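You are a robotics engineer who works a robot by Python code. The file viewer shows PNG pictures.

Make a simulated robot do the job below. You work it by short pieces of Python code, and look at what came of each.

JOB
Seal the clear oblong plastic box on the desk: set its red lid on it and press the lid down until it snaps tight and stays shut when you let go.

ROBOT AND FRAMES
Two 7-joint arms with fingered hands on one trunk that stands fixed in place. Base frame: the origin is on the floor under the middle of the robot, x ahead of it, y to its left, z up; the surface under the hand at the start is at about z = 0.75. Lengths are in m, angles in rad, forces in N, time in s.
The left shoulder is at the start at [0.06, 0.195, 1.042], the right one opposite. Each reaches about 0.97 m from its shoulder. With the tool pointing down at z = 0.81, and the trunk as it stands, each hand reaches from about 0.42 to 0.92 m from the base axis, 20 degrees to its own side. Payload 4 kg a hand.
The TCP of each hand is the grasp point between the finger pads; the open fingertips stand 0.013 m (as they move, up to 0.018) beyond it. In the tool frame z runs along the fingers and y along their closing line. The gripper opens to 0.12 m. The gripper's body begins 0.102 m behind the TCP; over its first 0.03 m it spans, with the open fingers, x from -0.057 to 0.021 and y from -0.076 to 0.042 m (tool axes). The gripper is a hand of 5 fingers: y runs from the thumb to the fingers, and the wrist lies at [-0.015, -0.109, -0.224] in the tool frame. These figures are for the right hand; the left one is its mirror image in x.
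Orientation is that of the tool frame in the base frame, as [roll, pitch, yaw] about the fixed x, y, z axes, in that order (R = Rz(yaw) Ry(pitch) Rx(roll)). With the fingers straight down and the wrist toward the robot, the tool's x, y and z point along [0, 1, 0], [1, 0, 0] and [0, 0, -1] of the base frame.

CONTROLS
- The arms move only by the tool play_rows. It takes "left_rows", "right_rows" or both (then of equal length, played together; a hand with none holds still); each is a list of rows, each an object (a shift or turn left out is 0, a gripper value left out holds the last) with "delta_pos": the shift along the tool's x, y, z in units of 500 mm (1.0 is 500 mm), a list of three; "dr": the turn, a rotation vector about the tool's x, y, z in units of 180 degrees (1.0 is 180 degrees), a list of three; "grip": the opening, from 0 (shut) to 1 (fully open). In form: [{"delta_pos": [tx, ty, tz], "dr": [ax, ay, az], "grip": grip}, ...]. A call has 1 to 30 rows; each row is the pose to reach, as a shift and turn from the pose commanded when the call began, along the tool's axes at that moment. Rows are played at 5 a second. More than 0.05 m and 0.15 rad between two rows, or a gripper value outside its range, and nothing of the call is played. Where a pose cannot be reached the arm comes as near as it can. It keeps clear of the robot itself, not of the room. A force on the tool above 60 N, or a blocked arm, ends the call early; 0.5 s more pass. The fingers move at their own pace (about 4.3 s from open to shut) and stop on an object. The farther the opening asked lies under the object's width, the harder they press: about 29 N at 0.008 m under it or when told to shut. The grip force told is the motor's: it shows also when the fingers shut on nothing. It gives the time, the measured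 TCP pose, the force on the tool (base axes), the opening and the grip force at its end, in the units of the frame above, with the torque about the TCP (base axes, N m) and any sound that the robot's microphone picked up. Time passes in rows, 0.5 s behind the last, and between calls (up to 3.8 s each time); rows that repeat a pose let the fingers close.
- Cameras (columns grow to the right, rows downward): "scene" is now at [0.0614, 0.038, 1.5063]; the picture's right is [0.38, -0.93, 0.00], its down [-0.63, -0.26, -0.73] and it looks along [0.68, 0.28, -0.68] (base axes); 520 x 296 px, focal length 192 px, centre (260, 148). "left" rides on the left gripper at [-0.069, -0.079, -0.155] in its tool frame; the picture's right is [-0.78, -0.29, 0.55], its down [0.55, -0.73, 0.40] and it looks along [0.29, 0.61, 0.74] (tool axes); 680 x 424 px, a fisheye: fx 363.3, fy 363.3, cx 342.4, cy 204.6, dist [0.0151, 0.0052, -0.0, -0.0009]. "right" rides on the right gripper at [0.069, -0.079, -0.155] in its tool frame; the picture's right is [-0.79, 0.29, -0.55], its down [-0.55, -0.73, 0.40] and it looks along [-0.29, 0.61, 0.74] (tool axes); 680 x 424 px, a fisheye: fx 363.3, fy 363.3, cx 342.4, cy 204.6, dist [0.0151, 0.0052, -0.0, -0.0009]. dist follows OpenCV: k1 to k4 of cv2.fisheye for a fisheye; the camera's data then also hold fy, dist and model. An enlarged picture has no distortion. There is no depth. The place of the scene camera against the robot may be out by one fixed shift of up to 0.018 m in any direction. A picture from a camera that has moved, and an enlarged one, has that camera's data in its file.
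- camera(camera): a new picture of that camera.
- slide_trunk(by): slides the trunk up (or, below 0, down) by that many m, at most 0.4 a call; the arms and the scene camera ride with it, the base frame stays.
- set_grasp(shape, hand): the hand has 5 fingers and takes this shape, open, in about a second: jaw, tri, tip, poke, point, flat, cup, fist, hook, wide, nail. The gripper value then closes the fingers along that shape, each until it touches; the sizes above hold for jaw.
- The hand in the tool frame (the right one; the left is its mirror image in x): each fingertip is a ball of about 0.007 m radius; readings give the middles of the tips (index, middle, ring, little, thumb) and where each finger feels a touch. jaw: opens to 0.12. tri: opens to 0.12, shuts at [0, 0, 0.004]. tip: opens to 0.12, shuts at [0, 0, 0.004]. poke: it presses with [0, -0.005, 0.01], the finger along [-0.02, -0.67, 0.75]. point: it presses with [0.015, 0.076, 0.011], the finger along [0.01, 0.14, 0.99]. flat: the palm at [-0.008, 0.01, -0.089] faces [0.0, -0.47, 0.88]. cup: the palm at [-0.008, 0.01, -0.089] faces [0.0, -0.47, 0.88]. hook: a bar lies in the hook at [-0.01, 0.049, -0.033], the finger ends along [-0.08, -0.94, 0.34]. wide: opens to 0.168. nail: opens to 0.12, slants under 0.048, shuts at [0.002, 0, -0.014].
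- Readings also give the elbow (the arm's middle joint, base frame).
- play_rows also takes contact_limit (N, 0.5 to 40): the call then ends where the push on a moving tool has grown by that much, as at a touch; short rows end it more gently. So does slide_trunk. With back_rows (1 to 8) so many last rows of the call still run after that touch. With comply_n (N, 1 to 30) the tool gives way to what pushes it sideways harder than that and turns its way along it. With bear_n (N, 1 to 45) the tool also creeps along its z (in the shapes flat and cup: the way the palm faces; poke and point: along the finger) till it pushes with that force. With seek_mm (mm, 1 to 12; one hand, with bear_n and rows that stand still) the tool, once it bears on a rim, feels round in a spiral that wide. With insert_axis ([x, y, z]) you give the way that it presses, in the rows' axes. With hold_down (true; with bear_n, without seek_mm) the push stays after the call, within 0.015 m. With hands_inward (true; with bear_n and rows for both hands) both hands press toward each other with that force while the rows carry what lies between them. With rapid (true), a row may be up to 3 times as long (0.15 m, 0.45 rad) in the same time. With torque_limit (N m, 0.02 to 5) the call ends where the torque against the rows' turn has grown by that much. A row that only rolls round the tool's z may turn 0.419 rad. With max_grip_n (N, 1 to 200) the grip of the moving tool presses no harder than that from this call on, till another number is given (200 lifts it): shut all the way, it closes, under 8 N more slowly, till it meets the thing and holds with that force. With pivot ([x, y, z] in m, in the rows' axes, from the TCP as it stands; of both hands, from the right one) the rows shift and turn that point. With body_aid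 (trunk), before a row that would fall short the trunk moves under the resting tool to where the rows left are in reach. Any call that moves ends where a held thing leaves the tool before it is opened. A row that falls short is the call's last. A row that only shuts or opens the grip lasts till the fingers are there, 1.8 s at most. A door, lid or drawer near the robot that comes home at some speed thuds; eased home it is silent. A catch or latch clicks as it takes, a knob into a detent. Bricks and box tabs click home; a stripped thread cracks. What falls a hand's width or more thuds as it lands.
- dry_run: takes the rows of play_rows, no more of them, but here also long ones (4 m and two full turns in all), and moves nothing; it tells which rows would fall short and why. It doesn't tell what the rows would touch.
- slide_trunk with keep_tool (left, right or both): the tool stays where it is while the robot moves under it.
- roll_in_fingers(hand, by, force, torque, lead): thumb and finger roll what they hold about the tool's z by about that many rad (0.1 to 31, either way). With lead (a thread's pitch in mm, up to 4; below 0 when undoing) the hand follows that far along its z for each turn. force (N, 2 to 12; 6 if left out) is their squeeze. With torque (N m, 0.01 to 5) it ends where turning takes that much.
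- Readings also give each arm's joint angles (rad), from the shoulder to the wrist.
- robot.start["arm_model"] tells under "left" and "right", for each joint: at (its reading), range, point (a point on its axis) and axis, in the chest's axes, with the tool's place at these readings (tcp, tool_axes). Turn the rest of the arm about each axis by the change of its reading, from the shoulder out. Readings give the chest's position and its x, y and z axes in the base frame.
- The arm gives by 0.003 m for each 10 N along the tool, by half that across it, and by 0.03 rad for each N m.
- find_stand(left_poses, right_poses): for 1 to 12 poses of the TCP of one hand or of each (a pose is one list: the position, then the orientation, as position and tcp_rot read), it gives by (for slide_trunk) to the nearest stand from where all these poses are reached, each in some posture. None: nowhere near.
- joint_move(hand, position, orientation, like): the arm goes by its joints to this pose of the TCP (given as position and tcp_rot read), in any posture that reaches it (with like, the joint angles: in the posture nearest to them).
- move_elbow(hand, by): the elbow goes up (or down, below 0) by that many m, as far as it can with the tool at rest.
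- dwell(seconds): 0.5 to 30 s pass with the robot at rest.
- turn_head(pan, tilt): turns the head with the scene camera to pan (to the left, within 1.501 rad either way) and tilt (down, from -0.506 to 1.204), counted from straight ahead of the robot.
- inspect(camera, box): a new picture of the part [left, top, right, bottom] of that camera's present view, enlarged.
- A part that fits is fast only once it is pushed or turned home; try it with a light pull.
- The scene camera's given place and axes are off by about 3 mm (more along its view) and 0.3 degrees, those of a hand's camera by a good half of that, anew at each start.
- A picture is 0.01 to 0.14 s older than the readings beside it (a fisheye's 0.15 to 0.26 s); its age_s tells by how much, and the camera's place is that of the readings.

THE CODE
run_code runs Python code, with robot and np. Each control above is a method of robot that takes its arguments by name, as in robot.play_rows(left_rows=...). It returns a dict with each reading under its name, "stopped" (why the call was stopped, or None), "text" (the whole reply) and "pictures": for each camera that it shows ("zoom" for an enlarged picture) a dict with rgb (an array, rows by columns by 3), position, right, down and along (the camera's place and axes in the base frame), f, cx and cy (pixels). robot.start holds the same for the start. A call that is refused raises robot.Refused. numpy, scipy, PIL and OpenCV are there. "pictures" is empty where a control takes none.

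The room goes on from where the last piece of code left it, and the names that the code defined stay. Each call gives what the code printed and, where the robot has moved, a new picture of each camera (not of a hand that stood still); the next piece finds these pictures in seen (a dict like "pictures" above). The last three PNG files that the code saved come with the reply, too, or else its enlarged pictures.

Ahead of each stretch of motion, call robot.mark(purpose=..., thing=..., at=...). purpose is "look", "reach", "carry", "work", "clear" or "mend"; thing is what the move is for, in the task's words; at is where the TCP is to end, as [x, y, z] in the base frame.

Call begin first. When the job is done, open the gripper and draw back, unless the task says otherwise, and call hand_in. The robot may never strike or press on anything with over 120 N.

Request:
begin()

```text
The code runs in /workdir/runs/start0.
time_s: 0.0
left_position: [0.4658, 0.4916, 0.9987]
left_tcp_rot: [-3.14, 0.002, 1.571]
left_contact_force: [0.2, 0.1, -0.1]
left_moment: [0.03, 0.01, 0.03]
left_finger_gap: 0.1196
left_gripper_force: 0.2
left_shape: jaw
left_fingertips: [[-0.006, 0.0671, 0.0043], [0.0114, 0.067, 0.0052], [0.0282, 0.0677, 0.001], [0.0427, 0.069, -0.0179], [-0.0005, -0.0666, 0.0021]]
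left_joint angles: [0.328, -0.049, -0.155, 1.925, 0.061, 0.543, -0.644]
left_elbow: [0.0754, 0.3271, 1.3726]
right_position: [0.6748, -0.0388, 0.9808]
right_tcp_rot: [-3.14, 0.003, 1.571]
right_contact_force: [-0.8, 0.4, 0.1]
right_moment: [0.0, -0.05, 0.0]
right_finger_gap: 0.1199
right_gripper_force: 0.1
right_shape: jaw
right_fingertips: [[0.0058, 0.0677, 0.005], [-0.0108, 0.0669, 0.0053], [-0.0282, 0.0679, -0.0004], [-0.043, 0.069, -0.0185], [0.0, -0.0673, 0.0017]]
right_joint angles: [-0.485, 0.553, -0.093, 1.775, -1.054, 0.548, 1.157]
right_elbow: [0.2555, -0.1979, 1.3377]
trunk travel left (down, up): [-0.464, 0.126]
chest position: [0.002, 0.0012, 1.0405]
chest axes: [[1.0, -0.0002, -0.0016], [0.0002, 1.0, -0.001], [0.0016, 0.001, 1.0]]
head pan, tilt: [0.389, 0.749]
at 0 s; pictures: scene, right, left
```

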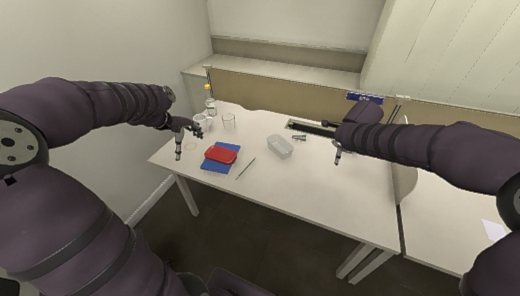

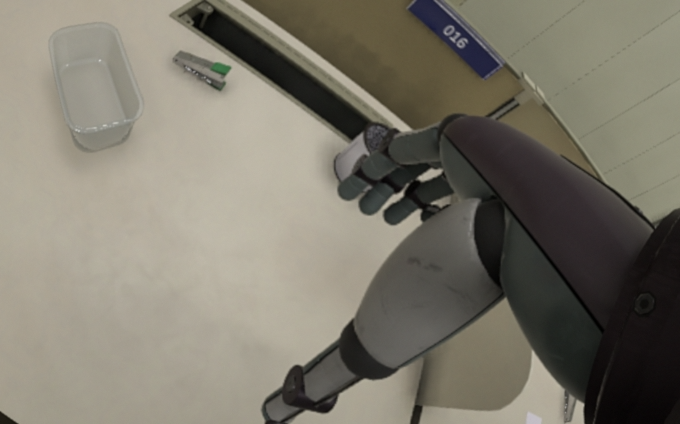

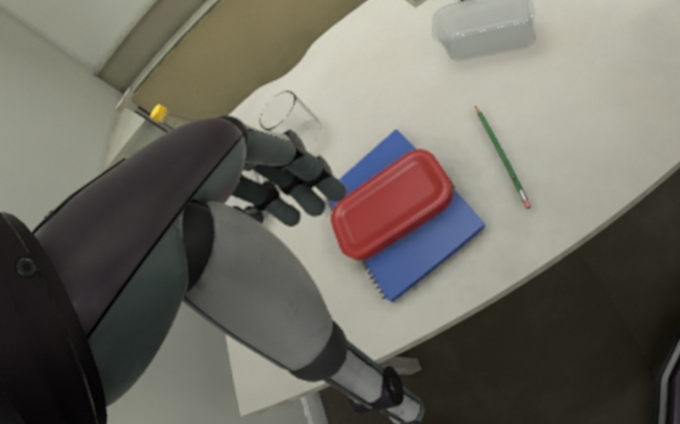

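```python
print(robot.start.keys())
for k,v in robot.start['pictures'].items():
    print(k,{a:(b if a!='rgb' else b.shape) for a,b in v.items()})
from PIL import Image
z1=robot.inspect(camera='scene',box=[190,115,310,185])['pictures']['zoom']
z2=robot.inspect(camera='left',box=[310,115,500,310])['pictures']['zoom']
z3=robot.inspect(camera='right',box=[20,10,180,170])['pictures']['zoom']
for z in (z1,z2,z3): print({a:(b if a!='rgb' else b.shape) for a,b in z.items()})
print(robot.start['arm_model'])
```

```text
dict_keys(['stopped', 'text', 'time_s', 'left_position', 'left_tcp_rot', 'left_contact_force', 'left_moment', 'left_finger_gap', 'left_gripper_force', 'left_shape', 'left_fingertips', 'left_joint angles', 'left_elbow', 'right_position', 'right_tcp_rot', 'right_contact_force', 'right_moment', 'right_finger_gap', 'right_gripper_force', 'right_shape', 'right_fingertips', 'right_joint angles', 'right_elbow', 'trunk travel left (down, up)', 'chest position', 'chest axes', 'head pan, tilt', 'pictures', 'arm_model'])
scene {'position': array([0.0614, 0.038 , 1.5063]), 'right': array([ 3.799e-01, -9.250e-01,  3.000e-04]), 'down': array([-0.631 , -0.2593, -0.7312]), 'along': array([ 0.6764,  0.2776, -0.6822]), 'f': 192.5, 'cx': 260.0, 'cy': 148.0, 'age_s': 0.051, 'rgb': (296, 520, 3)}
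right {'position': array([0.5973, 0.0308, 1.1363]), 'right': array([ 0.2909, -0.7845,  0.5475]), 'down': array([-0.7354, -0.5495, -0.3966]), 'along': array([ 0.612 , -0.2873, -0.7369]), 'f': 363.3, 'cx': 342.4, 'cy': 204.6, 'fy': 363.3, 'dist': array([ 0.0151,  0.0052, -0.    , -0.0009]), 'model': 'fisheye', 'age_s': 0.203, 'rgb': (424, 680, 3)}
left {'position': array([0.3867, 0.4231, 1.1545]), 'right': array([-0.2934, -0.7851, -0.5455]), 'down': array([-0.735 ,  0.5501, -0.3964]), 'along': array([ 0.6113,  0.2846, -0.7385]), 'f': 363.3, 'cx': 342.4, 'cy': 204.6, 'fy': 363.3, 'dist': array([ 0.0151,  0.0052, -0.    , -0.0009]), 'model': 'fisheye', 'age_s': 0.199, 'rgb': (424, 680, 3)}
{'position': array([0.0614, 0.038 , 1.5063]), 'right': array([ 3.799e-01, -9.250e-01,  3.000e-04]), 'down': array([-0.631 , -0.2593, -0.7312]), 'along': array([ 0.6764,  0.2776, -0.6822]), 'f': 814.0, 'cx': 302.3, 'cy': 139.5, 'age_s': 0.051, 'rgb': (296, 520, 3)}
{'position': array([0.3867, 0.4231, 1.1545]), 'right': array([-0.2934, -0.7851, -0.5455]), 'down': array([-0.735 ,  0.5501, -0.3964]), 'along': array([ 0.6113,  0.2846, -0.7385]), 'f': 1160.1, 'cx': 117.5, 'cy': 310.8, 'age_s': 0.199, 'rgb': (680, 680, 3)}
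{'position': array([0.5973, 0.0308, 1.1363]), 'right': array([ 0.2909, -0.7845,  0.5475]), 'down': array([-0.7354, -0.5495, -0.3966]), 'along': array([ 0.612 , -0.2873, -0.7369]), 'f': 753.1, 'cx': 1040.5, 'cy': 692.3, 'age_s': 0.203, 'rgb': (680, 680, 3)}
{'left': {'at': [0.3283, -0.048, -0.15464, 1.92562, 0.06161, 0.54245, -0.6449], 'range': [[-2.25147, 2.25147], [-1.46608, 2.05949], [-2.56563, 2.56563], [0.03491, 2.56563], [-2.86234, 2.86234], [-2.00713, 2.00713], [-3.00197, 3.00197]], 'point': [[0.0585, 0.1368, -0.1556], [0.0583, 0.1936, 0.0006], [0.0533, 0.2282, 0.1003], [0.0751, 0.3259, 0.3289], [0.1807, 0.3785, 0.3116], [0.3531, 0.505, 0.1839], [0.3954, 0.5051, 0.1281]], 'axis': [[-0.0015, 0.342, 0.9397], [-0.3219, 0.8895, -0.3242], [0.047, -0.327, -0.9439], [-0.4638, 0.8297, -0.3106], [-0.846, -0.3105, 0.4335], [-0.4791, 0.7996, -0.362], [-0.6036, -0.0007, 0.7973]], 'slides': [False, False, False, False, False, False, False], 'tcp': [0.4622, 0.4902, -0.0396], 'tool_axes': [[0.0002, 1.0, 0.001], [1.0, -0.0002, 0.0022], [0.0022, 0.001, -1.0]]}, 'right': {'at': [-0.48433, 0.55379, -0.09198, 1.775, -1.05488, 0.54716, 1.1568], 'range': [[-2.25147, 2.25147], [-1.46608, 2.05949], [-2.56563, 2.56563], [0.03491, 2.56563], [-2.86234, 2.86234], [-2.00713, 2.00713], [-3.00197, 3.00197]], 'point': [[0.0585, -0.1385, -0.1559], [0.0583, -0.1957, 0.0002], [0.1073, -0.2023, 0.0936], [0.2516, -0.1998, 0.2971], [0.352, -0.1445, 0.264], [0.5635, -0.056, 0.1666], [0.6058, -0.0559, 0.1108]], 'axis': [[0.0015, 0.3438, -0.939], [-0.4661, 0.831, 0.3035], [0.464, -0.0625, 0.8836], [-0.3949, 0.8783, 0.2695], [0.6824, 0.4768, -0.5541], [-0.7299, 0.4029, -0.5522], [0.6036, 0.0007, -0.7973]], 'slides': [False, False, False, False, False, False, False], 'tcp': [0.6726, -0.0408, -0.0569], 'tool_axes':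 [[0.0002, 1.0, 0.001], [1.0, -0.0002, 0.0022], [0.0022, 0.001, -1.0]]}}
at 0 s; pictures: 002_zoom.png, 003_zoom.png, 004_zoom.png
```

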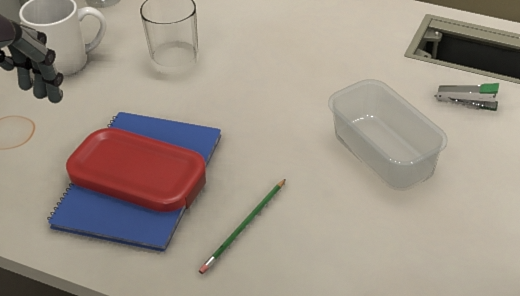

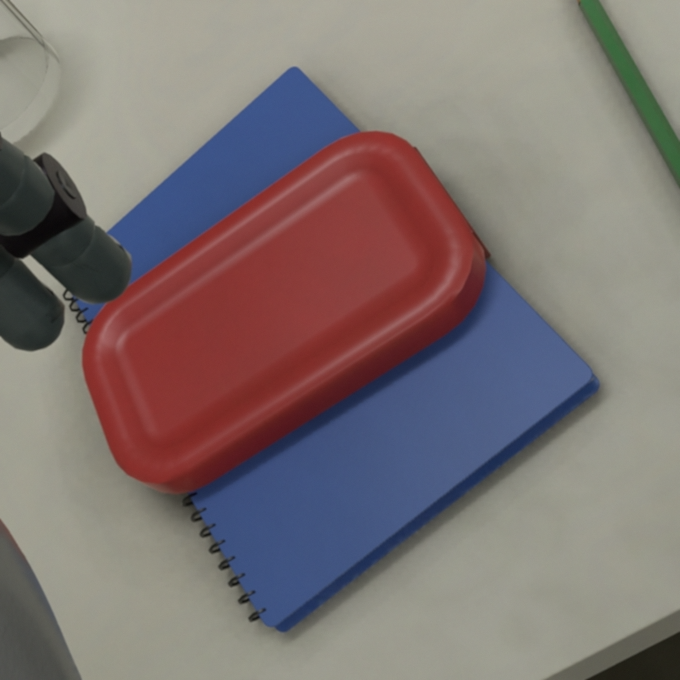

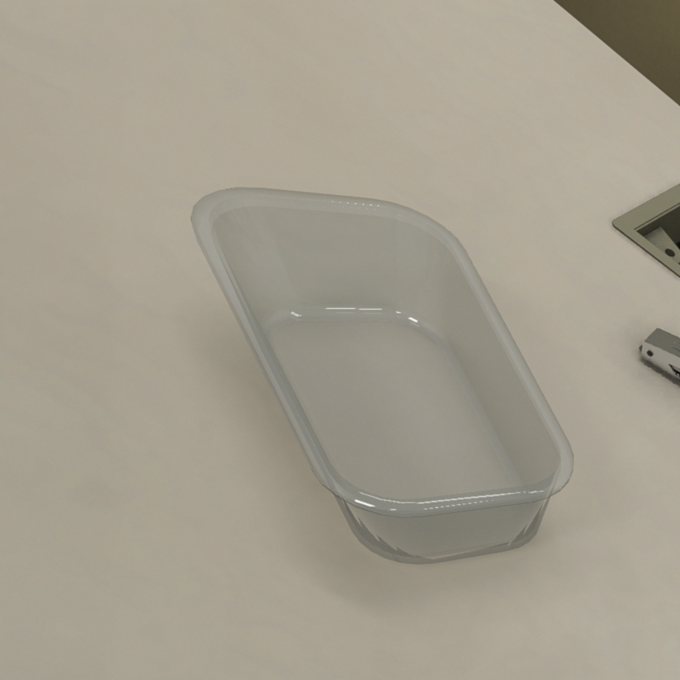

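```python
import cv2
from scipy.spatial.transform import Rotation as Rot
def ray(p,u,v):
    x=(u-p['cx'])/p['f']; y=(v-p['cy'])/p.get('fy',p['f'])
    if p.get('model')=='fisheye':
        K=np.array([[p['f'],0,p['cx']],[0,p['fy'],p['cy']],[0,0,1.]])
        x,y=cv2.fisheye.undistortPoints(np.array([[[u,v]]],float),K,np.array(p['dist'],float))[0,0]
    d=x*np.array(p['right'])+y*np.array(p['down'])+np.array(p['along'])
    return np.array(p['position']),d/np.linalg.norm(d)
def onz(p,u,v,z):
    o,d=ray(p,u,v); return o+d*(z-o[2])/d[2]
def proj(p,P):
    P=np.atleast_2d(P)-np.array(p['position'])
    M=np.linalg.inv(np.array([p['right'],p['down'],p['along']]).T)
    Q=P@M.T
    if p.get('model')=='fisheye':
        r=np.hypot(Q[:,0],Q[:,1]); th=np.arctan2(r,Q[:,2]); k=p['dist']
        td=th*(1+k[0]*th**2+k[1]*th**4+k[2]*th**6+k[3]*th**8)
        return np.c_[p['cx']+p['f']*td*Q[:,0]/r,p['cy']+p['fy']*td*Q[:,1]/r]
    return np.c_[p['cx']+p['f']*Q[:,0]/Q[:,2],p['cy']+p['f']*Q[:,1]/Q[:,2]]
def tri(obs):
    A=np.zeros((3,3));b=np.zeros(3);rs=[ray(*o) for o in obs]
    for o,d in rs:
        M=np.eye(3)-np.outer(d,d);A+=M;b+=M@o
    P=np.linalg.solve(A,b)
    return P,[np.linalg.norm(np.cross(P-o,d)) for o,d in rs]
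def save(p,name,s=1):
    im=Image.fromarray(np.asarray(p['rgb'] if isinstance(p,dict) else p).astype(np.uint8))
    if s!=1: im=im.resize((int(im.width*s),int(im.height*s)),Image.LANCZOS)
    im.save(name)
sb=robot.inspect(camera='scene',box=[250,130,310,164])['pictures']['zoom']
sl=robot.inspect(camera='scene',box=[190,137,256,175])['pictures']['zoom']
lb=robot.inspect(camera='left',box=[425,0,545,75])['pictures']['zoom']
save(sb,'sb.png',2);save(sl,'sl.png',2);save(lb,'lb.png',1.5)
for z in (sb,sl,lb): print({a:(b if a!='rgb' else b.shape) for a,b in z.items()})
```

```text
{'position': array([0.0614, 0.038 , 1.5063]), 'right': array([ 3.799e-01, -9.250e-01,  3.000e-04]), 'down': array([-0.631 , -0.2593, -0.7312]), 'along': array([ 0.6764,  0.2776, -0.6822]), 'f': 1668.4, 'cx': 86.7, 'cy': 156.7, 'age_s': 0.051, 'rgb': (296, 520, 3)}
{'position': array([0.0614, 0.038 , 1.5063]), 'right': array([ 3.799e-01, -9.250e-01,  3.000e-04]), 'down': array([-0.631 , -0.2593, -0.7312]), 'along': array([ 0.6764,  0.2776, -0.6822]), 'f': 1499.6, 'cx': 548.2, 'cy': 85.7, 'age_s': 0.051, 'rgb': (296, 520, 3)}
{'position': array([0.3867, 0.4231, 1.1545]), 'right': array([-0.2934, -0.7851, -0.5455]), 'down': array([-0.735 ,  0.5501, -0.3964]), 'along': array([ 0.6113,  0.2846, -0.7385]), 'f': 1477.7, 'cx': -356.7, 'cy': 1142.7, 'age_s': 0.199, 'rgb': (680, 680, 3)}
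at 0 s; pictures: sb.png, sl.png, lb.png
```

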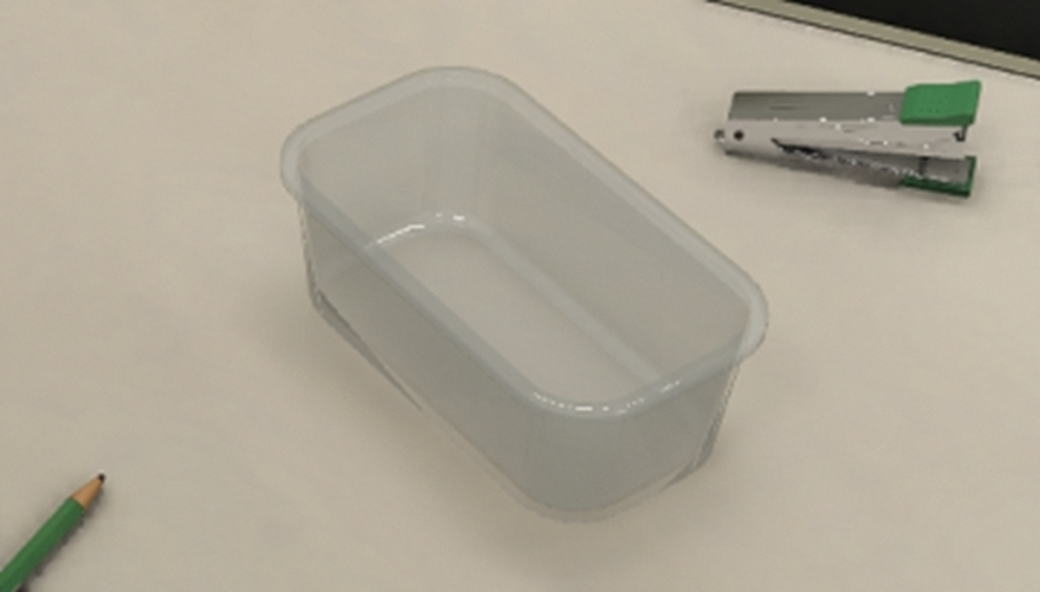

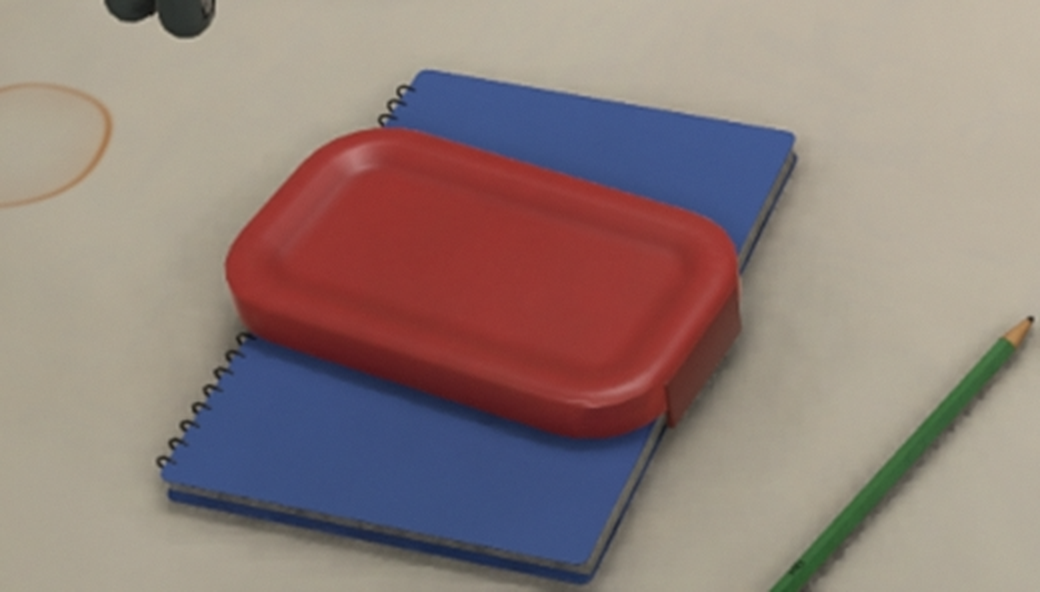

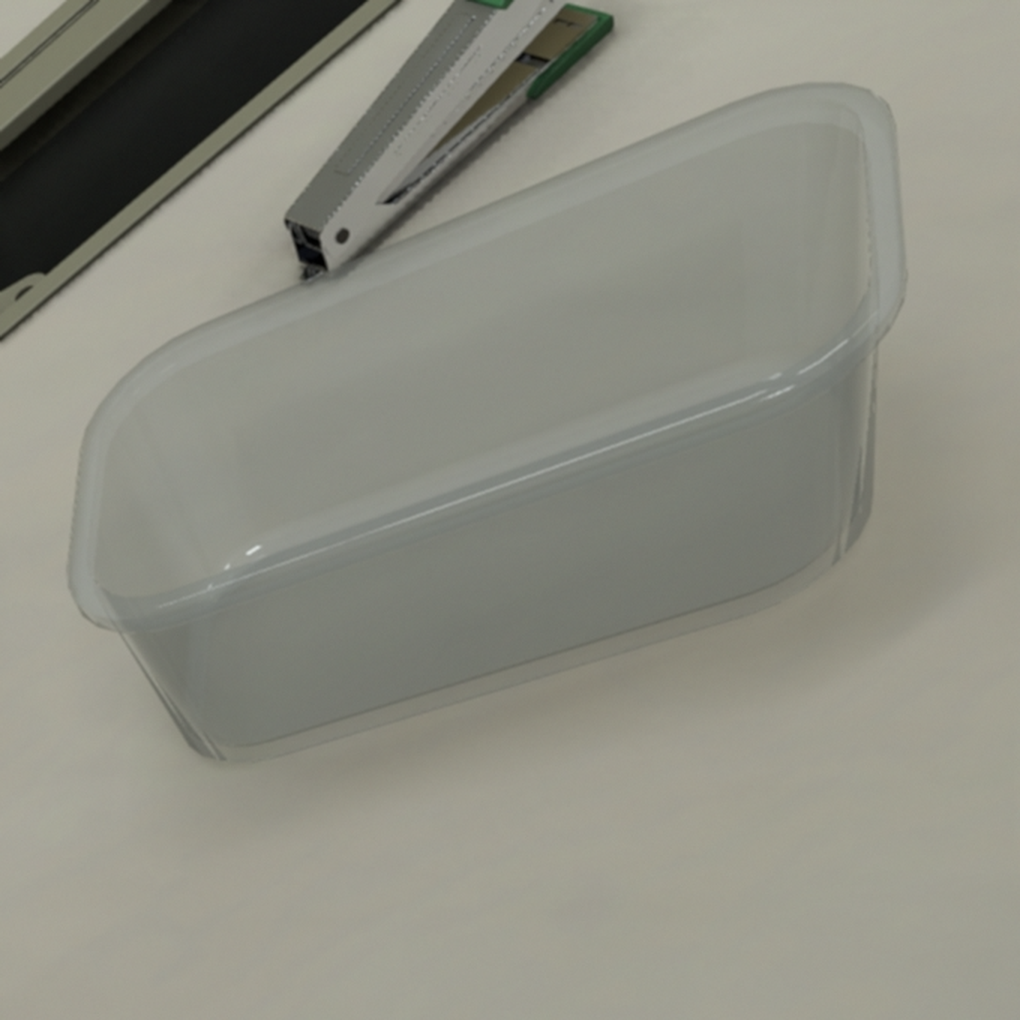

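```python
a=robot.inspect(camera='left',box=[400,140,470,210])['pictures']['zoom']
b=robot.inspect(camera='left',box=[320,195,390,265])['pictures']['zoom']
c=robot.inspect(camera='scene',box=[200,143,244,168])['pictures']['zoom']
save(a,'a.png');save(b,'b.png');save(c,'c.png',2)
la,lb2,sc=a,b,c
# notebook corners
print(tri([(sl,795/2,133/2),(z2,295,66)]))
print(tri([(sl,589/2,567/2),(z2,596,374)]))
print(tri([(sl,163/2,480/2),(z2,273,627)]))
S=robot.start['pictures']
print('pencil tip',tri([(sl,1032/2,318/2),(S['left'],476,106)]))
print('stapler pin',tri([(sb,739/2,135/2),(lb,342/1.5,236/1.5)]),tri([(sb,739/2,135/2),(z3,650,353)]),tri([(lb,342/1.5,236/1.5),(z3,650,353)]))
```

```text
(array([0.76998208, 0.44875776, 0.76542523]), [np.float64(0.0021937745075472476), np.float64(0.0021937745075469328)])
(array([0.56550367, 0.41935146, 0.76376381]), [np.float64(0.00021062173634448135), np.float64(0.0002106217363444396)])
(array([0.54124755, 0.56103716, 0.77040401]), [np.float64(0.0007724245726922743), np.float64(0.0007724245726923872)])
pencil tip (array([0.72518304, 0.33509038, 0.75664362]), [np.float64(0.0013240637915038623), np.float64(0.0013240637915040965)])
stapler pin (array([0.96281971, 0.19454458, 0.75436081]), [np.float64(0.002761841902917328), np.float64(0.0027618419029173946)]) (array([0.93887918, 0.18965606, 0.77565944]), [np.float64(0.001954664244024374), np.float64(0.0019546642440242358)]) (array([0.95495825, 0.19645633, 0.75641326]), [np.float64(0.0001200791562737486), np.float64(0.00012007915627380797)])
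at 0 s; pictures: a.png, b.png, c.png
```

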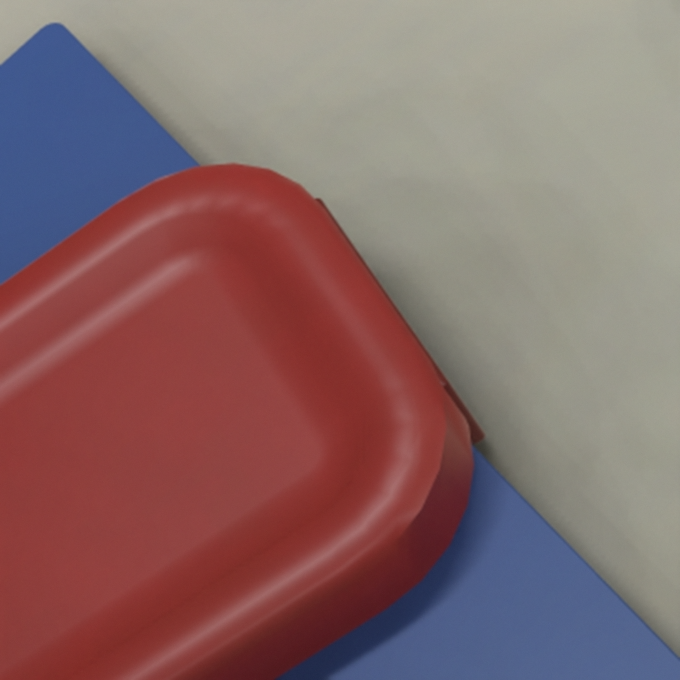

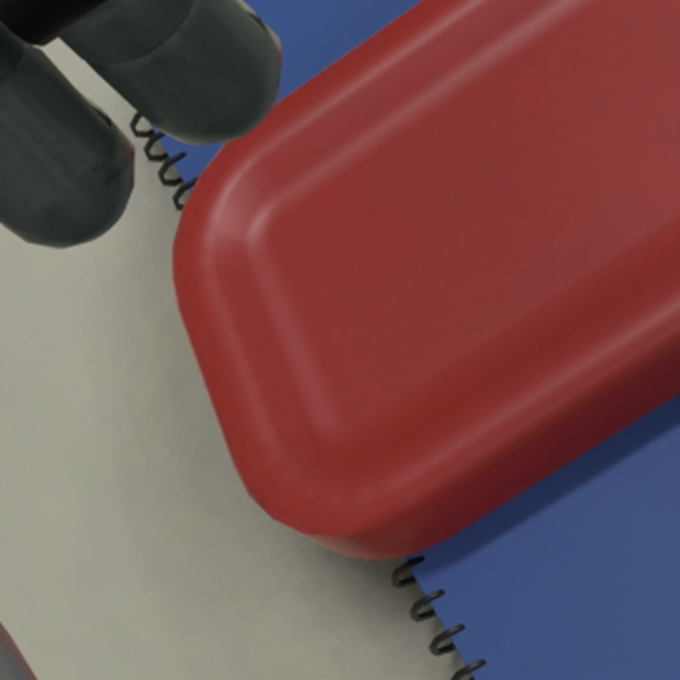

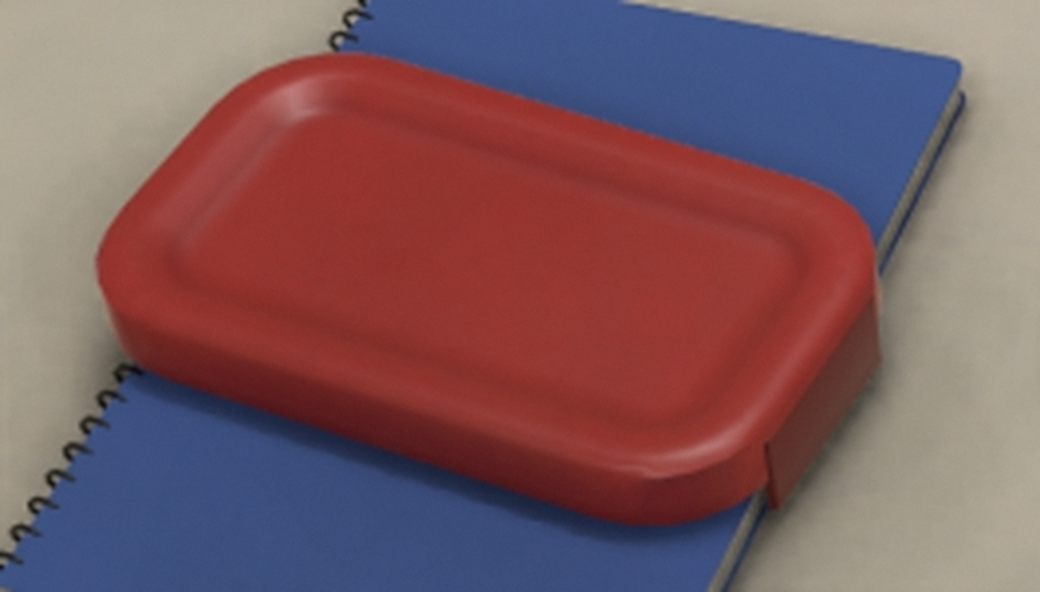

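```python
from scipy.optimize import least_squares
from scipy.spatial import cKDTree
def rrect(cx,cy,yaw,L,W,r,z,n=40):
    pts=[]
    cs=[(L/2-r,W/2-r),(-L/2+r,W/2-r),(-L/2+r,-W/2+r),(L/2-r,-W/2+r)]
    for i,(a,b) in enumerate(cs):
        t=np.linspace(i*np.pi/2,(i+1)*np.pi/2,n//2)
        arc=np.c_[a+r*np.cos(t),b+r*np.sin(t)]
        pts.append(arc)
        a2,b2=cs[(i+1)%4]; e=np.array([a2+r*np.cos(t[-1]),b2+r*np.sin(t[-1])])
        pts.append(np.linspace(arc[-1],e,n)[1:-1])
    p=np.vstack(pts); c,s=np.cos(yaw),np.sin(yaw)
    return np.c_[cx+c*p[:,0]-s*p[:,1],cy+s*p[:,0]+c*p[:,1],np.full(len(p),z)]
def sdf(P,cx,cy,yaw,L,W,r):
    c,s=np.cos(yaw),np.sin(yaw);d=P[:,:2]-[cx,cy]
    q=np.abs(np.c_[c*d[:,0]+s*d[:,1],-s*d[:,0]+c*d[:,1]])-[L/2-r,W/2-r]
    return np.linalg.norm(np.maximum(q,0),axis=1)+np.minimum(q.max(1),0)-r
def shifted(p,d):
    q=dict(p);q['position']=np.array(p['position'])+d;return q
pr=np.array([(192,215),(197,203),(210,193),(235,187),(280,190),(330,195),(380,200),(410,208),(440,224),(460,243),(475,270),(520,352),(560,425),(572,450),(574,467),(567,485),(550,497),(500,506),(450,512),(400,517),(370,512),(340,497),(320,478),(290,415),(250,335),(210,258),(195,230)],float)
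pl=np.array([(68,575),(72,500),(82,440),(105,398),(150,353),(210,320),(330,272),(500,200),(700,115),(770,88),(820,82),(870,91),(893,115),(902,200),(907,280),(898,315),(878,343),(80,610),(110,628)],float)/1.5
ps=np.array([(280,165),(290,135),(330,110),(400,76),(450,66),(500,75),(560,120),(650,195),(740,267),(765,300),(768,325),(757,350),(720,373),(660,405),(600,418),(550,412),(285,185)],float)/2
def res(x):
    out=[]
    for p,pts in ((z3,pr),(lb,pl),(shifted(sb,x[7:10]),ps)):
        P=np.array([onz(p,u,v,x[6]) for u,v in pts]); out.append(sdf(P,*x[:6]))
    out.append(x[7:10]*0.1)
    return np.concatenate(out)*1000
f=least_squares(res,[0.8,0.2,1.0,0.16,0.09,0.02,0.8,0,0,0]);print(f.x.round(4),np.std(f.fun));box=f.x[:7];soff=f.x[7:]
print(f.fun.round(1))
def overlay(p,curves,name,s=1):
    im=np.ascontiguousarray(cv2.resize(np.asarray(p['rgb']).astype(np.uint8),None,fx=s,fy=s,interpolation=cv2.INTER_CUBIC))
    cols=[(0,255,0),(255,255,0),(0,255,255),(255,0,255)]
    for i,C in enumerate(curves):
        uv=(proj(p,C))*s
        cv2.polylines(im,[np.round(uv*16).astype(np.int32)],True,cols[i%4],1,cv2.LINE_AA,4)
    save(im,name)
overlay(z3,[rrect(*box)],'a.png',1.5);overlay(lb,[rrect(*box)],'b.png',1.5);overlay(shifted(sb,soff),[rrect(*box)],'c.png',2)
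```

```text
[ 0.8236  0.2355  0.9995  0.1641  0.0907  0.0264  0.8064  0.0026  0.0021
 -0.0093] 0.6925716212262624
[-0.1  0.1  0.3  0.4  0.  -0.2 -0.3 -0.3 -0.6 -0.8 -0.9 -0.5 -0.3 -0.6
 -0.6  0.1  0.5  0.6  0.2  0.8  1.   0.3 -0.3 -1.1 -1.1 -0.7 -0.4 -0.6
  0.3 -0.2 -0.1  0.8  1.3  0.5  0.7  1.1  0.8 -0.4 -1.  -1.2 -1.2 -0.9
  0.6  1.3 -0.1  1.3 -0.1 -0.4 -0.3  0.6 -0.   0.5  0.4 -0.   0.5 -0.9
 -0.7  0.5  0.9  0.9 -1.2 -0.1  1.2  0.3  0.2 -0.9]
at 0 s; pictures: a.png, b.png, c.png
```

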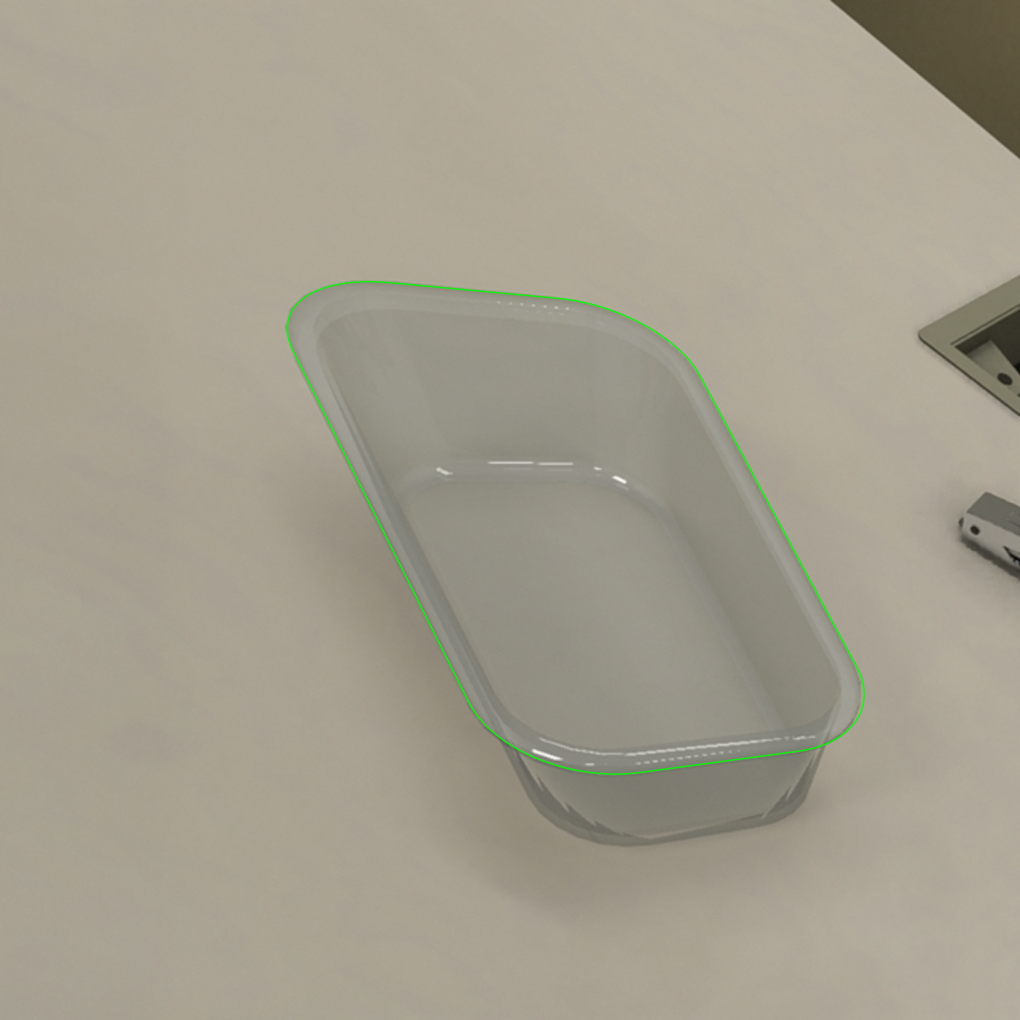

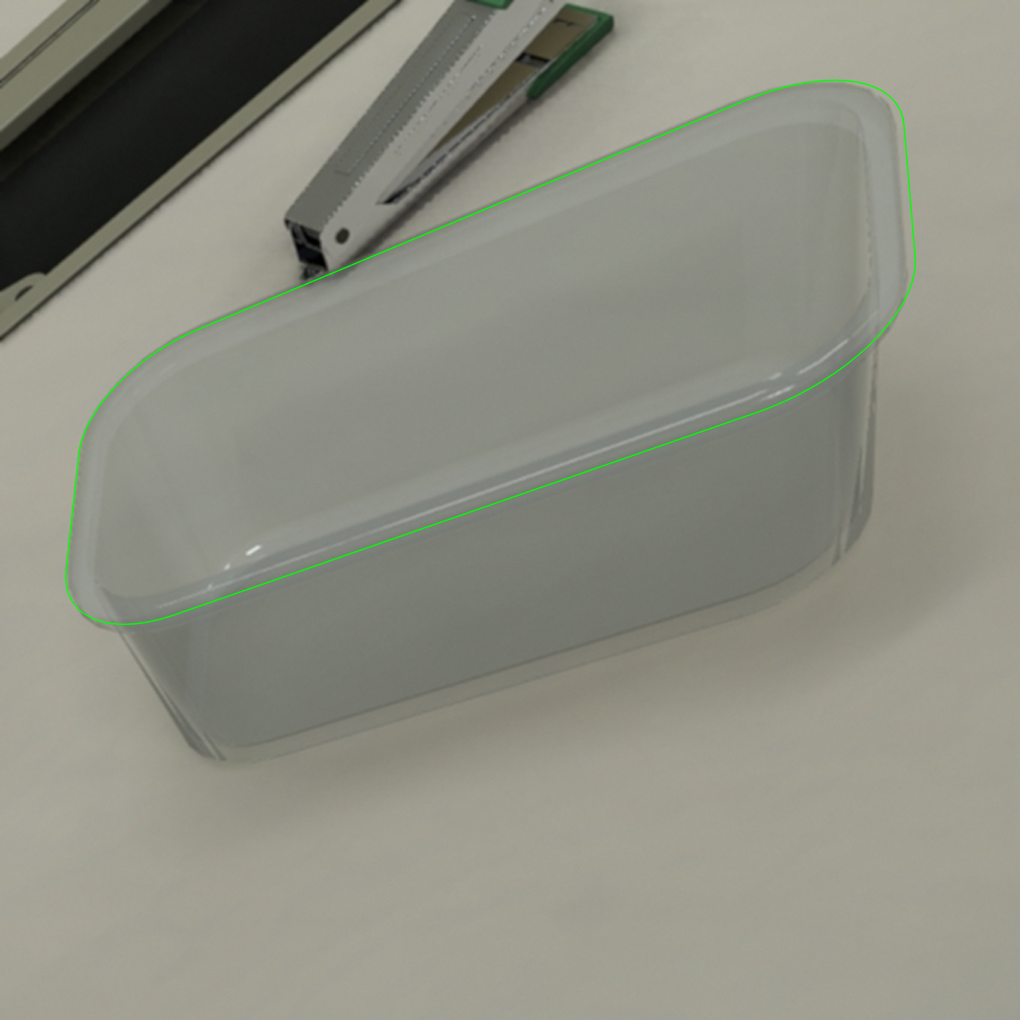

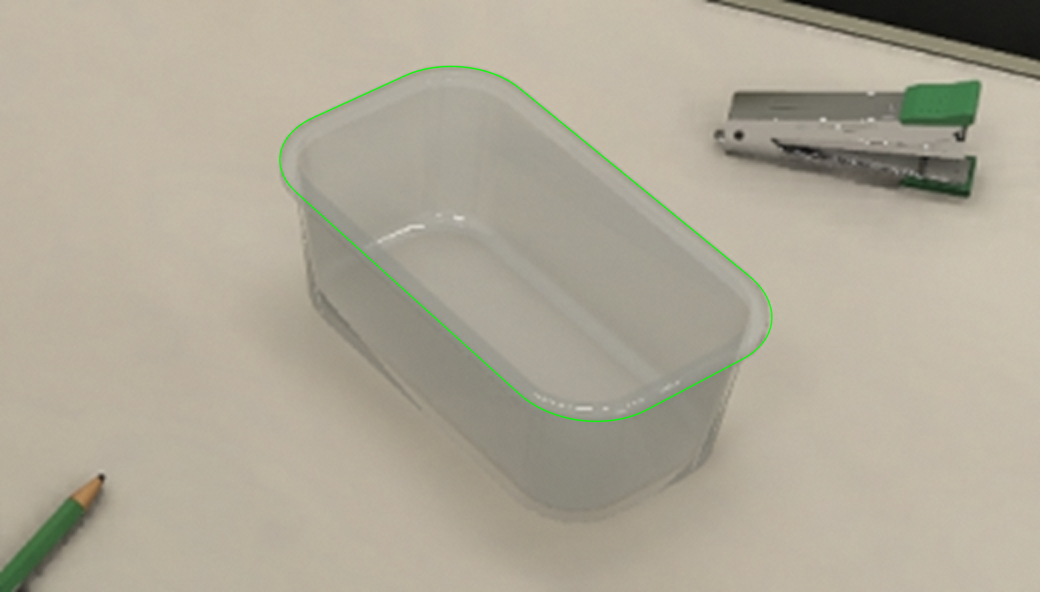

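```python
from scipy.spatial import ConvexHull
def redmask(p):
    im=np.asarray(p['rgb']).astype(float)
    im=cv2.GaussianBlur(im,(0,0),0.8)
    m=(im[...,0]>1.45*im[...,1])&(im[...,0]>1.25*im[...,2])&(im[...,0]>35)
    n,l,st,_=cv2.connectedComponentsWithStats(m.astype(np.uint8))
    return (l==1+np.argmax(st[1:,4])).astype(np.uint8)
def contour(m):
    c,_=cv2.findContours(m,cv2.RETR_EXTERNAL,cv2.CHAIN_APPROX_NONE);return max(c,key=len)[:,0,:].astype(float)+0.5
def hulldist(uv,pts):
    h=ConvexHull(uv);return (pts@h.equations[:,:2].T+h.equations[:,2]).max(1)
def lidpts(cx,cy,yaw,L,W,r,z0,h,e=0.002):
    return np.vstack([rrect(cx,cy,yaw,L,W,r,z0),rrect(cx,cy,yaw,L,W,r,z0+h-e),rrect(cx,cy,yaw,L-2*e,W-2*e,r-e,z0+h)])
c2=contour(redmask(z2))[::4];cs=contour(redmask(sc))[::4]
def res(x):
    P=lidpts(*x[:8])
    return np.r_[hulldist(proj(z2,P),c2)*0.4,hulldist(proj(shifted(sc,x[8:11]),P),cs)*0.4,(x[8:11]-soff)*2000]
f=least_squares(res,[0.65,0.5,1.6,0.17,0.095,0.028,0.76,0.018,*soff],loss='soft_l1',f_scale=0.4,x_scale=0.01);print(f.x.round(4),np.std(f.fun));lid=f.x[:8]
cur=lambda l:[rrect(*l[:7]),rrect(*l[:6],l[6]+l[7]-0.002)]
overlay(z2,cur(lid),'a.png',1.5);overlay(shifted(sc,f.x[8:]),cur(lid),'b.png',2)
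sl_=shifted(sl,soff);sc_=shifted(sc,f.x[8:])
print(tri([(sl_,795/2,133/2),(z2,295,66)]))
print(tri([(sl_,589/2,567/2),(z2,596,374)]))
print(tri([(sl_,163/2,480/2),(z2,273,627)]))
print('pencil tip',tri([(sl_,1032/2,318/2),(S['left'],476,106)]))
print('tab bottom near',tri([(sc_,777/2,511/2),(la,484,438)]))
print('tab top near',tri([(sc_,768/2,444/2),(la,447,383)]))
print('tab top far',tri([(sc_,877/2,290/2),(la,321,199)]))
```

```text
[ 0.6609  0.5108  1.5728  0.1704  0.0968  0.0307  0.7586  0.0175  0.0043
  0.0019 -0.0093] 0.6414198587672153
(array([0.77065331, 0.44885736, 0.76142391]), [np.float64(0.00012343827944407887), np.float64(0.00012343827944414387)])
(array([0.56722245, 0.41969577, 0.75751556]), [np.float64(0.000897785208945792), np.float64(0.0008977852089459018)])
(array([0.54647207, 0.56583709, 0.75719255]), [np.float64(0.0009047629620330291), np.float64(0.0009047629620330684)])
pencil tip (array([0.72456293, 0.33494176, 0.75410187]), [np.float64(0.0007941843165995881), np.float64(0.0007941843165995655)])
tab bottom near (array([0.63510718, 0.42598248, 0.750869  ]), [np.float64(0.0002557164268022937), np.float64(0.0002557164268022826)])
tab top near (array([0.63478406, 0.42565739, 0.77289087]), [np.float64(0.00021847075171345137), np.float64(0.0002184707517133966)])
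tab top far (array([0.68438012, 0.42527253, 0.77289594]), [np.float64(0.0007984279102027521), np.float64(0.0007984279102027697)])
at 0 s; pictures: a.png, b.png
```

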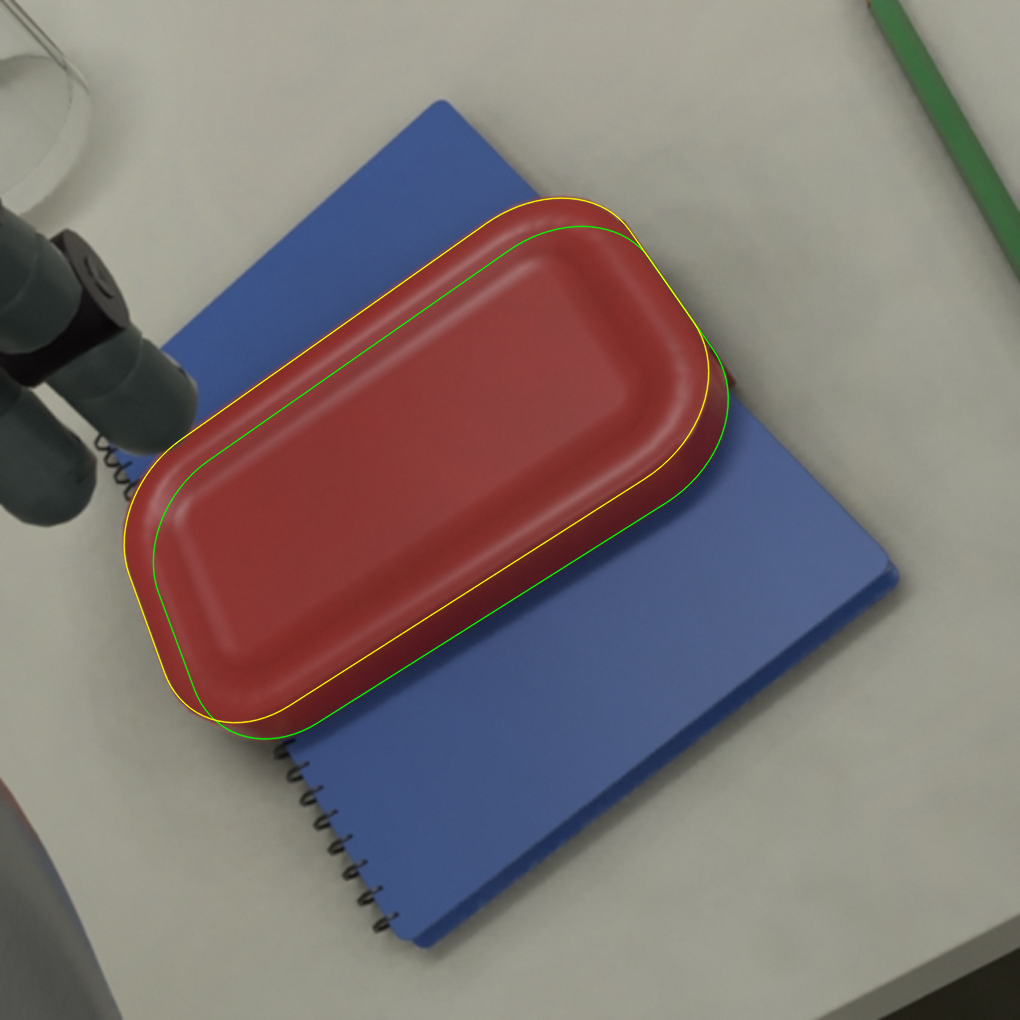

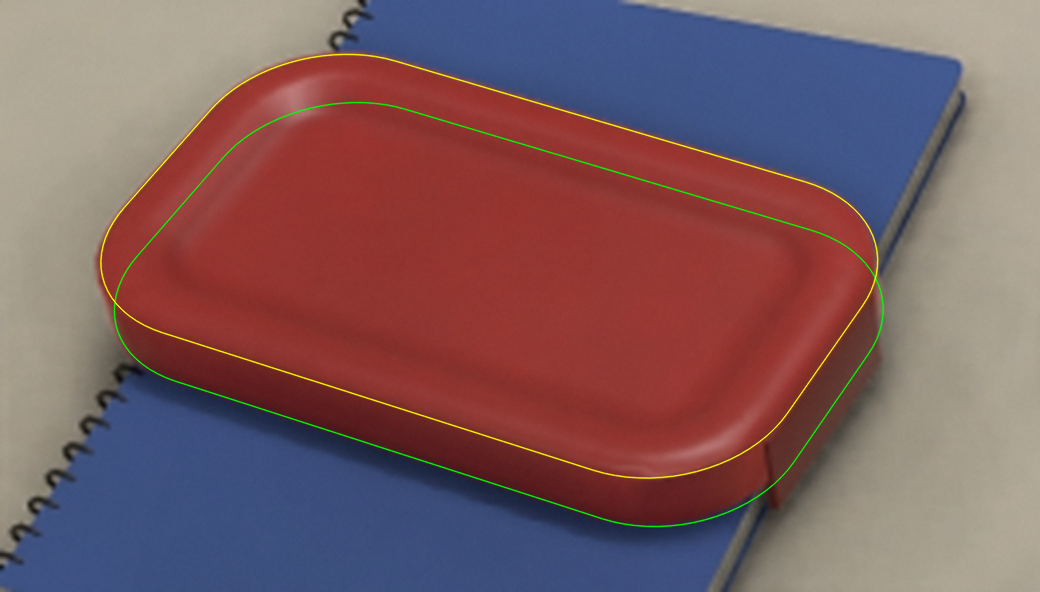

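```python
from scipy.spatial.transform import Slerp
from scipy.interpolate import PchipInterpolator
last=dict(robot.start)
def pose(h,r=None):
    r=r or last
    return np.array(r[h+'_position'],float),Rot.from_euler('xyz',r[h+'_tcp_rot'])
R0=Rot.from_matrix(np.array([[0,1,0],[1,0,0],[0,0,-1.]]).T)
def Rdown(yaw): return Rot.from_euler('z',yaw)*R0
def row(p0,r0,p,r,g=None):
    d={'delta_pos':(r0.inv().apply(np.array(p)-p0)/0.5).tolist(),'dr':((r0.inv()*r).as_rotvec()/np.pi).tolist()}
    if g is not None:d['grip']=float(g)
    return d
def show(r,h='left'):
    global last
    last=r
    print('stopped:',r['stopped'])
    for l in r['text'].split('\n'):
        o='right' if h=='left' else 'left'
        if not(l.startswith(o) or l.startswith('chest a') or l.startswith('head')): print(l)
p0,r0=pose('left')
way=[([0.661,0.511,0.84],Rdown(0)),([0.661,0.511,0.778],Rdown(0)),([0.661,0.511,0.87],Rdown(0)),([0.8236,0.2355,0.87],Rdown(1-np.pi/2)),([0.8236,0.2355,0.81],Rdown(1-np.pi/2))]
print(robot.dry_run(left_rows=[row(p0,r0,p,r) for p,r in way])['text'])
z1_=shifted(z1,soff)
print('glass',onz(z1_,172,58,0.75),'mug',onz(z1_,60,62,0.75))
```

```text
every row is in reach
left fingertips at the last pose, as now bent (base frame): [[0.876, 0.194, 0.807], [0.885, 0.208, 0.807], [0.895, 0.222, 0.812], [0.904, 0.234, 0.83], [0.766, 0.272, 0.81]]
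glass [0.89646583 0.59401547 0.75      ] mug [0.82401837 0.74434616 0.75      ]
at 0 s; pictures: scene
```

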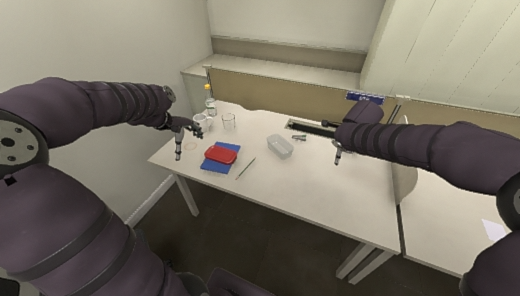

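```python
def ease(n):
    t=np.arange(1,n+1)/n;return t*t*(3-2*t)
def path(h,pts,r1,n,g=None,start=None):
    # Bezier curve from the present pose through control points pts
    p0,r0=start or pose(h)
    C=np.array([p0]+[np.array(p,float) for p in pts]);sl=Slerp([0,1],Rot.concatenate([r0,r1]));rows=[]
    for s in ease(n):
        Q=C.copy()
        while len(Q)>1:Q=Q[:-1]*(1-s)+Q[1:]*s
        rows.append(row(p0,r0,Q[0],sl(min(s,1)),g))
    return rows
tgt=[0.661,0.509,0.815]
robot.mark(purpose='reach',thing='red lid',at=[0.661,0.509,0.778])
show(robot.play_rows(left_rows=path('left',[[0.65,0.509,0.93],tgt],Rdown(0),13,g=0.93)))
g1=robot.inspect(camera='left',box=[230,90,620,420])['pictures']['zoom']
```

```text
stopped: None
time_s: 4.0
left_position: [0.6601, 0.5093, 0.8179]
left_tcp_rot: [-3.14, 0.002, 1.571]
left_contact_force: [0.2, 0.6, 0.1]
left_moment: [0.0, 0.0, 0.0]
left_finger_gap: 0.1089
left_gripper_force: 0.0
left_shape: jaw
left_fingertips: [[-0.0058, 0.0625, 0.0048], [0.0106, 0.0632, 0.0053], [0.0279, 0.0636, 0.0002], [0.0429, 0.0666, -0.016], [0.0001, -0.0647, 0.0026]]
left_joint angles: [0.422, 0.674, -0.044, 1.388, 0.117, 0.361, -0.658]
left_elbow: [0.2867, 0.377, 1.2449]
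left joints allow a turn about the tool's z of: [1.222, -2.443]
trunk travel left (down, up): [-0.464, 0.126]
chest position: [0.0027, 0.0017, 1.0427]
at 4 s; pictures: scene, left, 014_zoom.png
```

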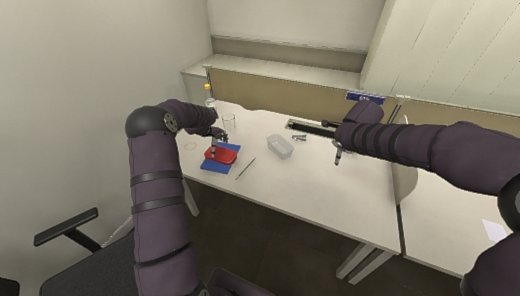

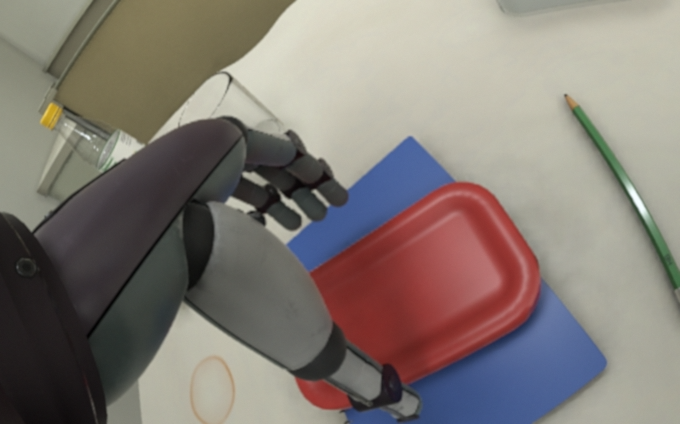

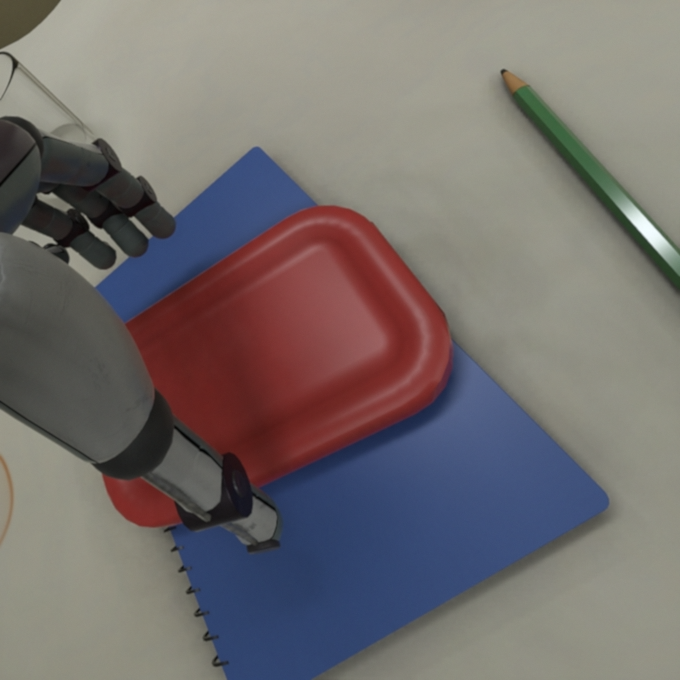

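```python
r=robot.inspect(camera='left',box=[230,90,620,420]);g1=r['pictures']['zoom'];print(r['text']);print(g1['position'])
def vis_contour(p,step=4):
    # outline of the red lid, without the parts that border on the (dark or grey) hand
    m=redmask(p);c=contour(m)
    h=cv2.convexHull(c.astype(np.float32))[:,0,:]
    d=hulldist(h,c);H,W=m.shape
    ok=(d>-1.5)&(c[:,0]>3)&(c[:,0]<W-3)&(c[:,1]>3)&(c[:,1]<H-3)
    return c[ok][::step]
cg=vis_contour(g1)
cg=cg[~((cg[:,0]<140)&(cg[:,1]<480))]
def res(x):
    P=lidpts(*x[:8])
    return np.r_[hulldist(proj(z2,P),c2)*0.4,hulldist(proj(g1,P),cg)*0.4,hulldist(proj(shifted(sc,x[8:11]),P),cs)*0.4,(x[8:11]-soff)*500]
f=least_squares(res,[*lid,*soff],loss='soft_l1',f_scale=0.4,x_scale=0.01);print(f.x.round(4),np.std(f.fun));lid=f.x[:8]
overlay(g1,cur(lid),'a.png',1.5)
print(tri([(g1,258,147),(z2,295,66)]),tri([(g1,609,501),(z2,596,374)]),tri([(g1,502,71),(S['left'],476,106)]))
```

```text
1.27 times; it has an f, cx and cy of its own
[0.5798 0.4406 0.9721]
[ 0.6585  0.5098  1.5724  0.169   0.096   0.0302  0.7621  0.0173  0.0062
  0.0043 -0.0112] 4.867909840092032
(array([0.75816149, 0.44793213, 0.77444168]), [np.float64(9.189140628208078e-05), np.float64(9.189140628197312e-05)]) (array([0.56711427, 0.41940116, 0.75976216]), [np.float64(1.0916852554226294e-05), np.float64(1.0916852554187483e-05)]) (array([0.72763697, 0.33435544, 0.75119826]), [np.float64(0.0003602931035660856), np.float64(0.0003602931035661127)])
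at 4 s; pictures: a.png
```

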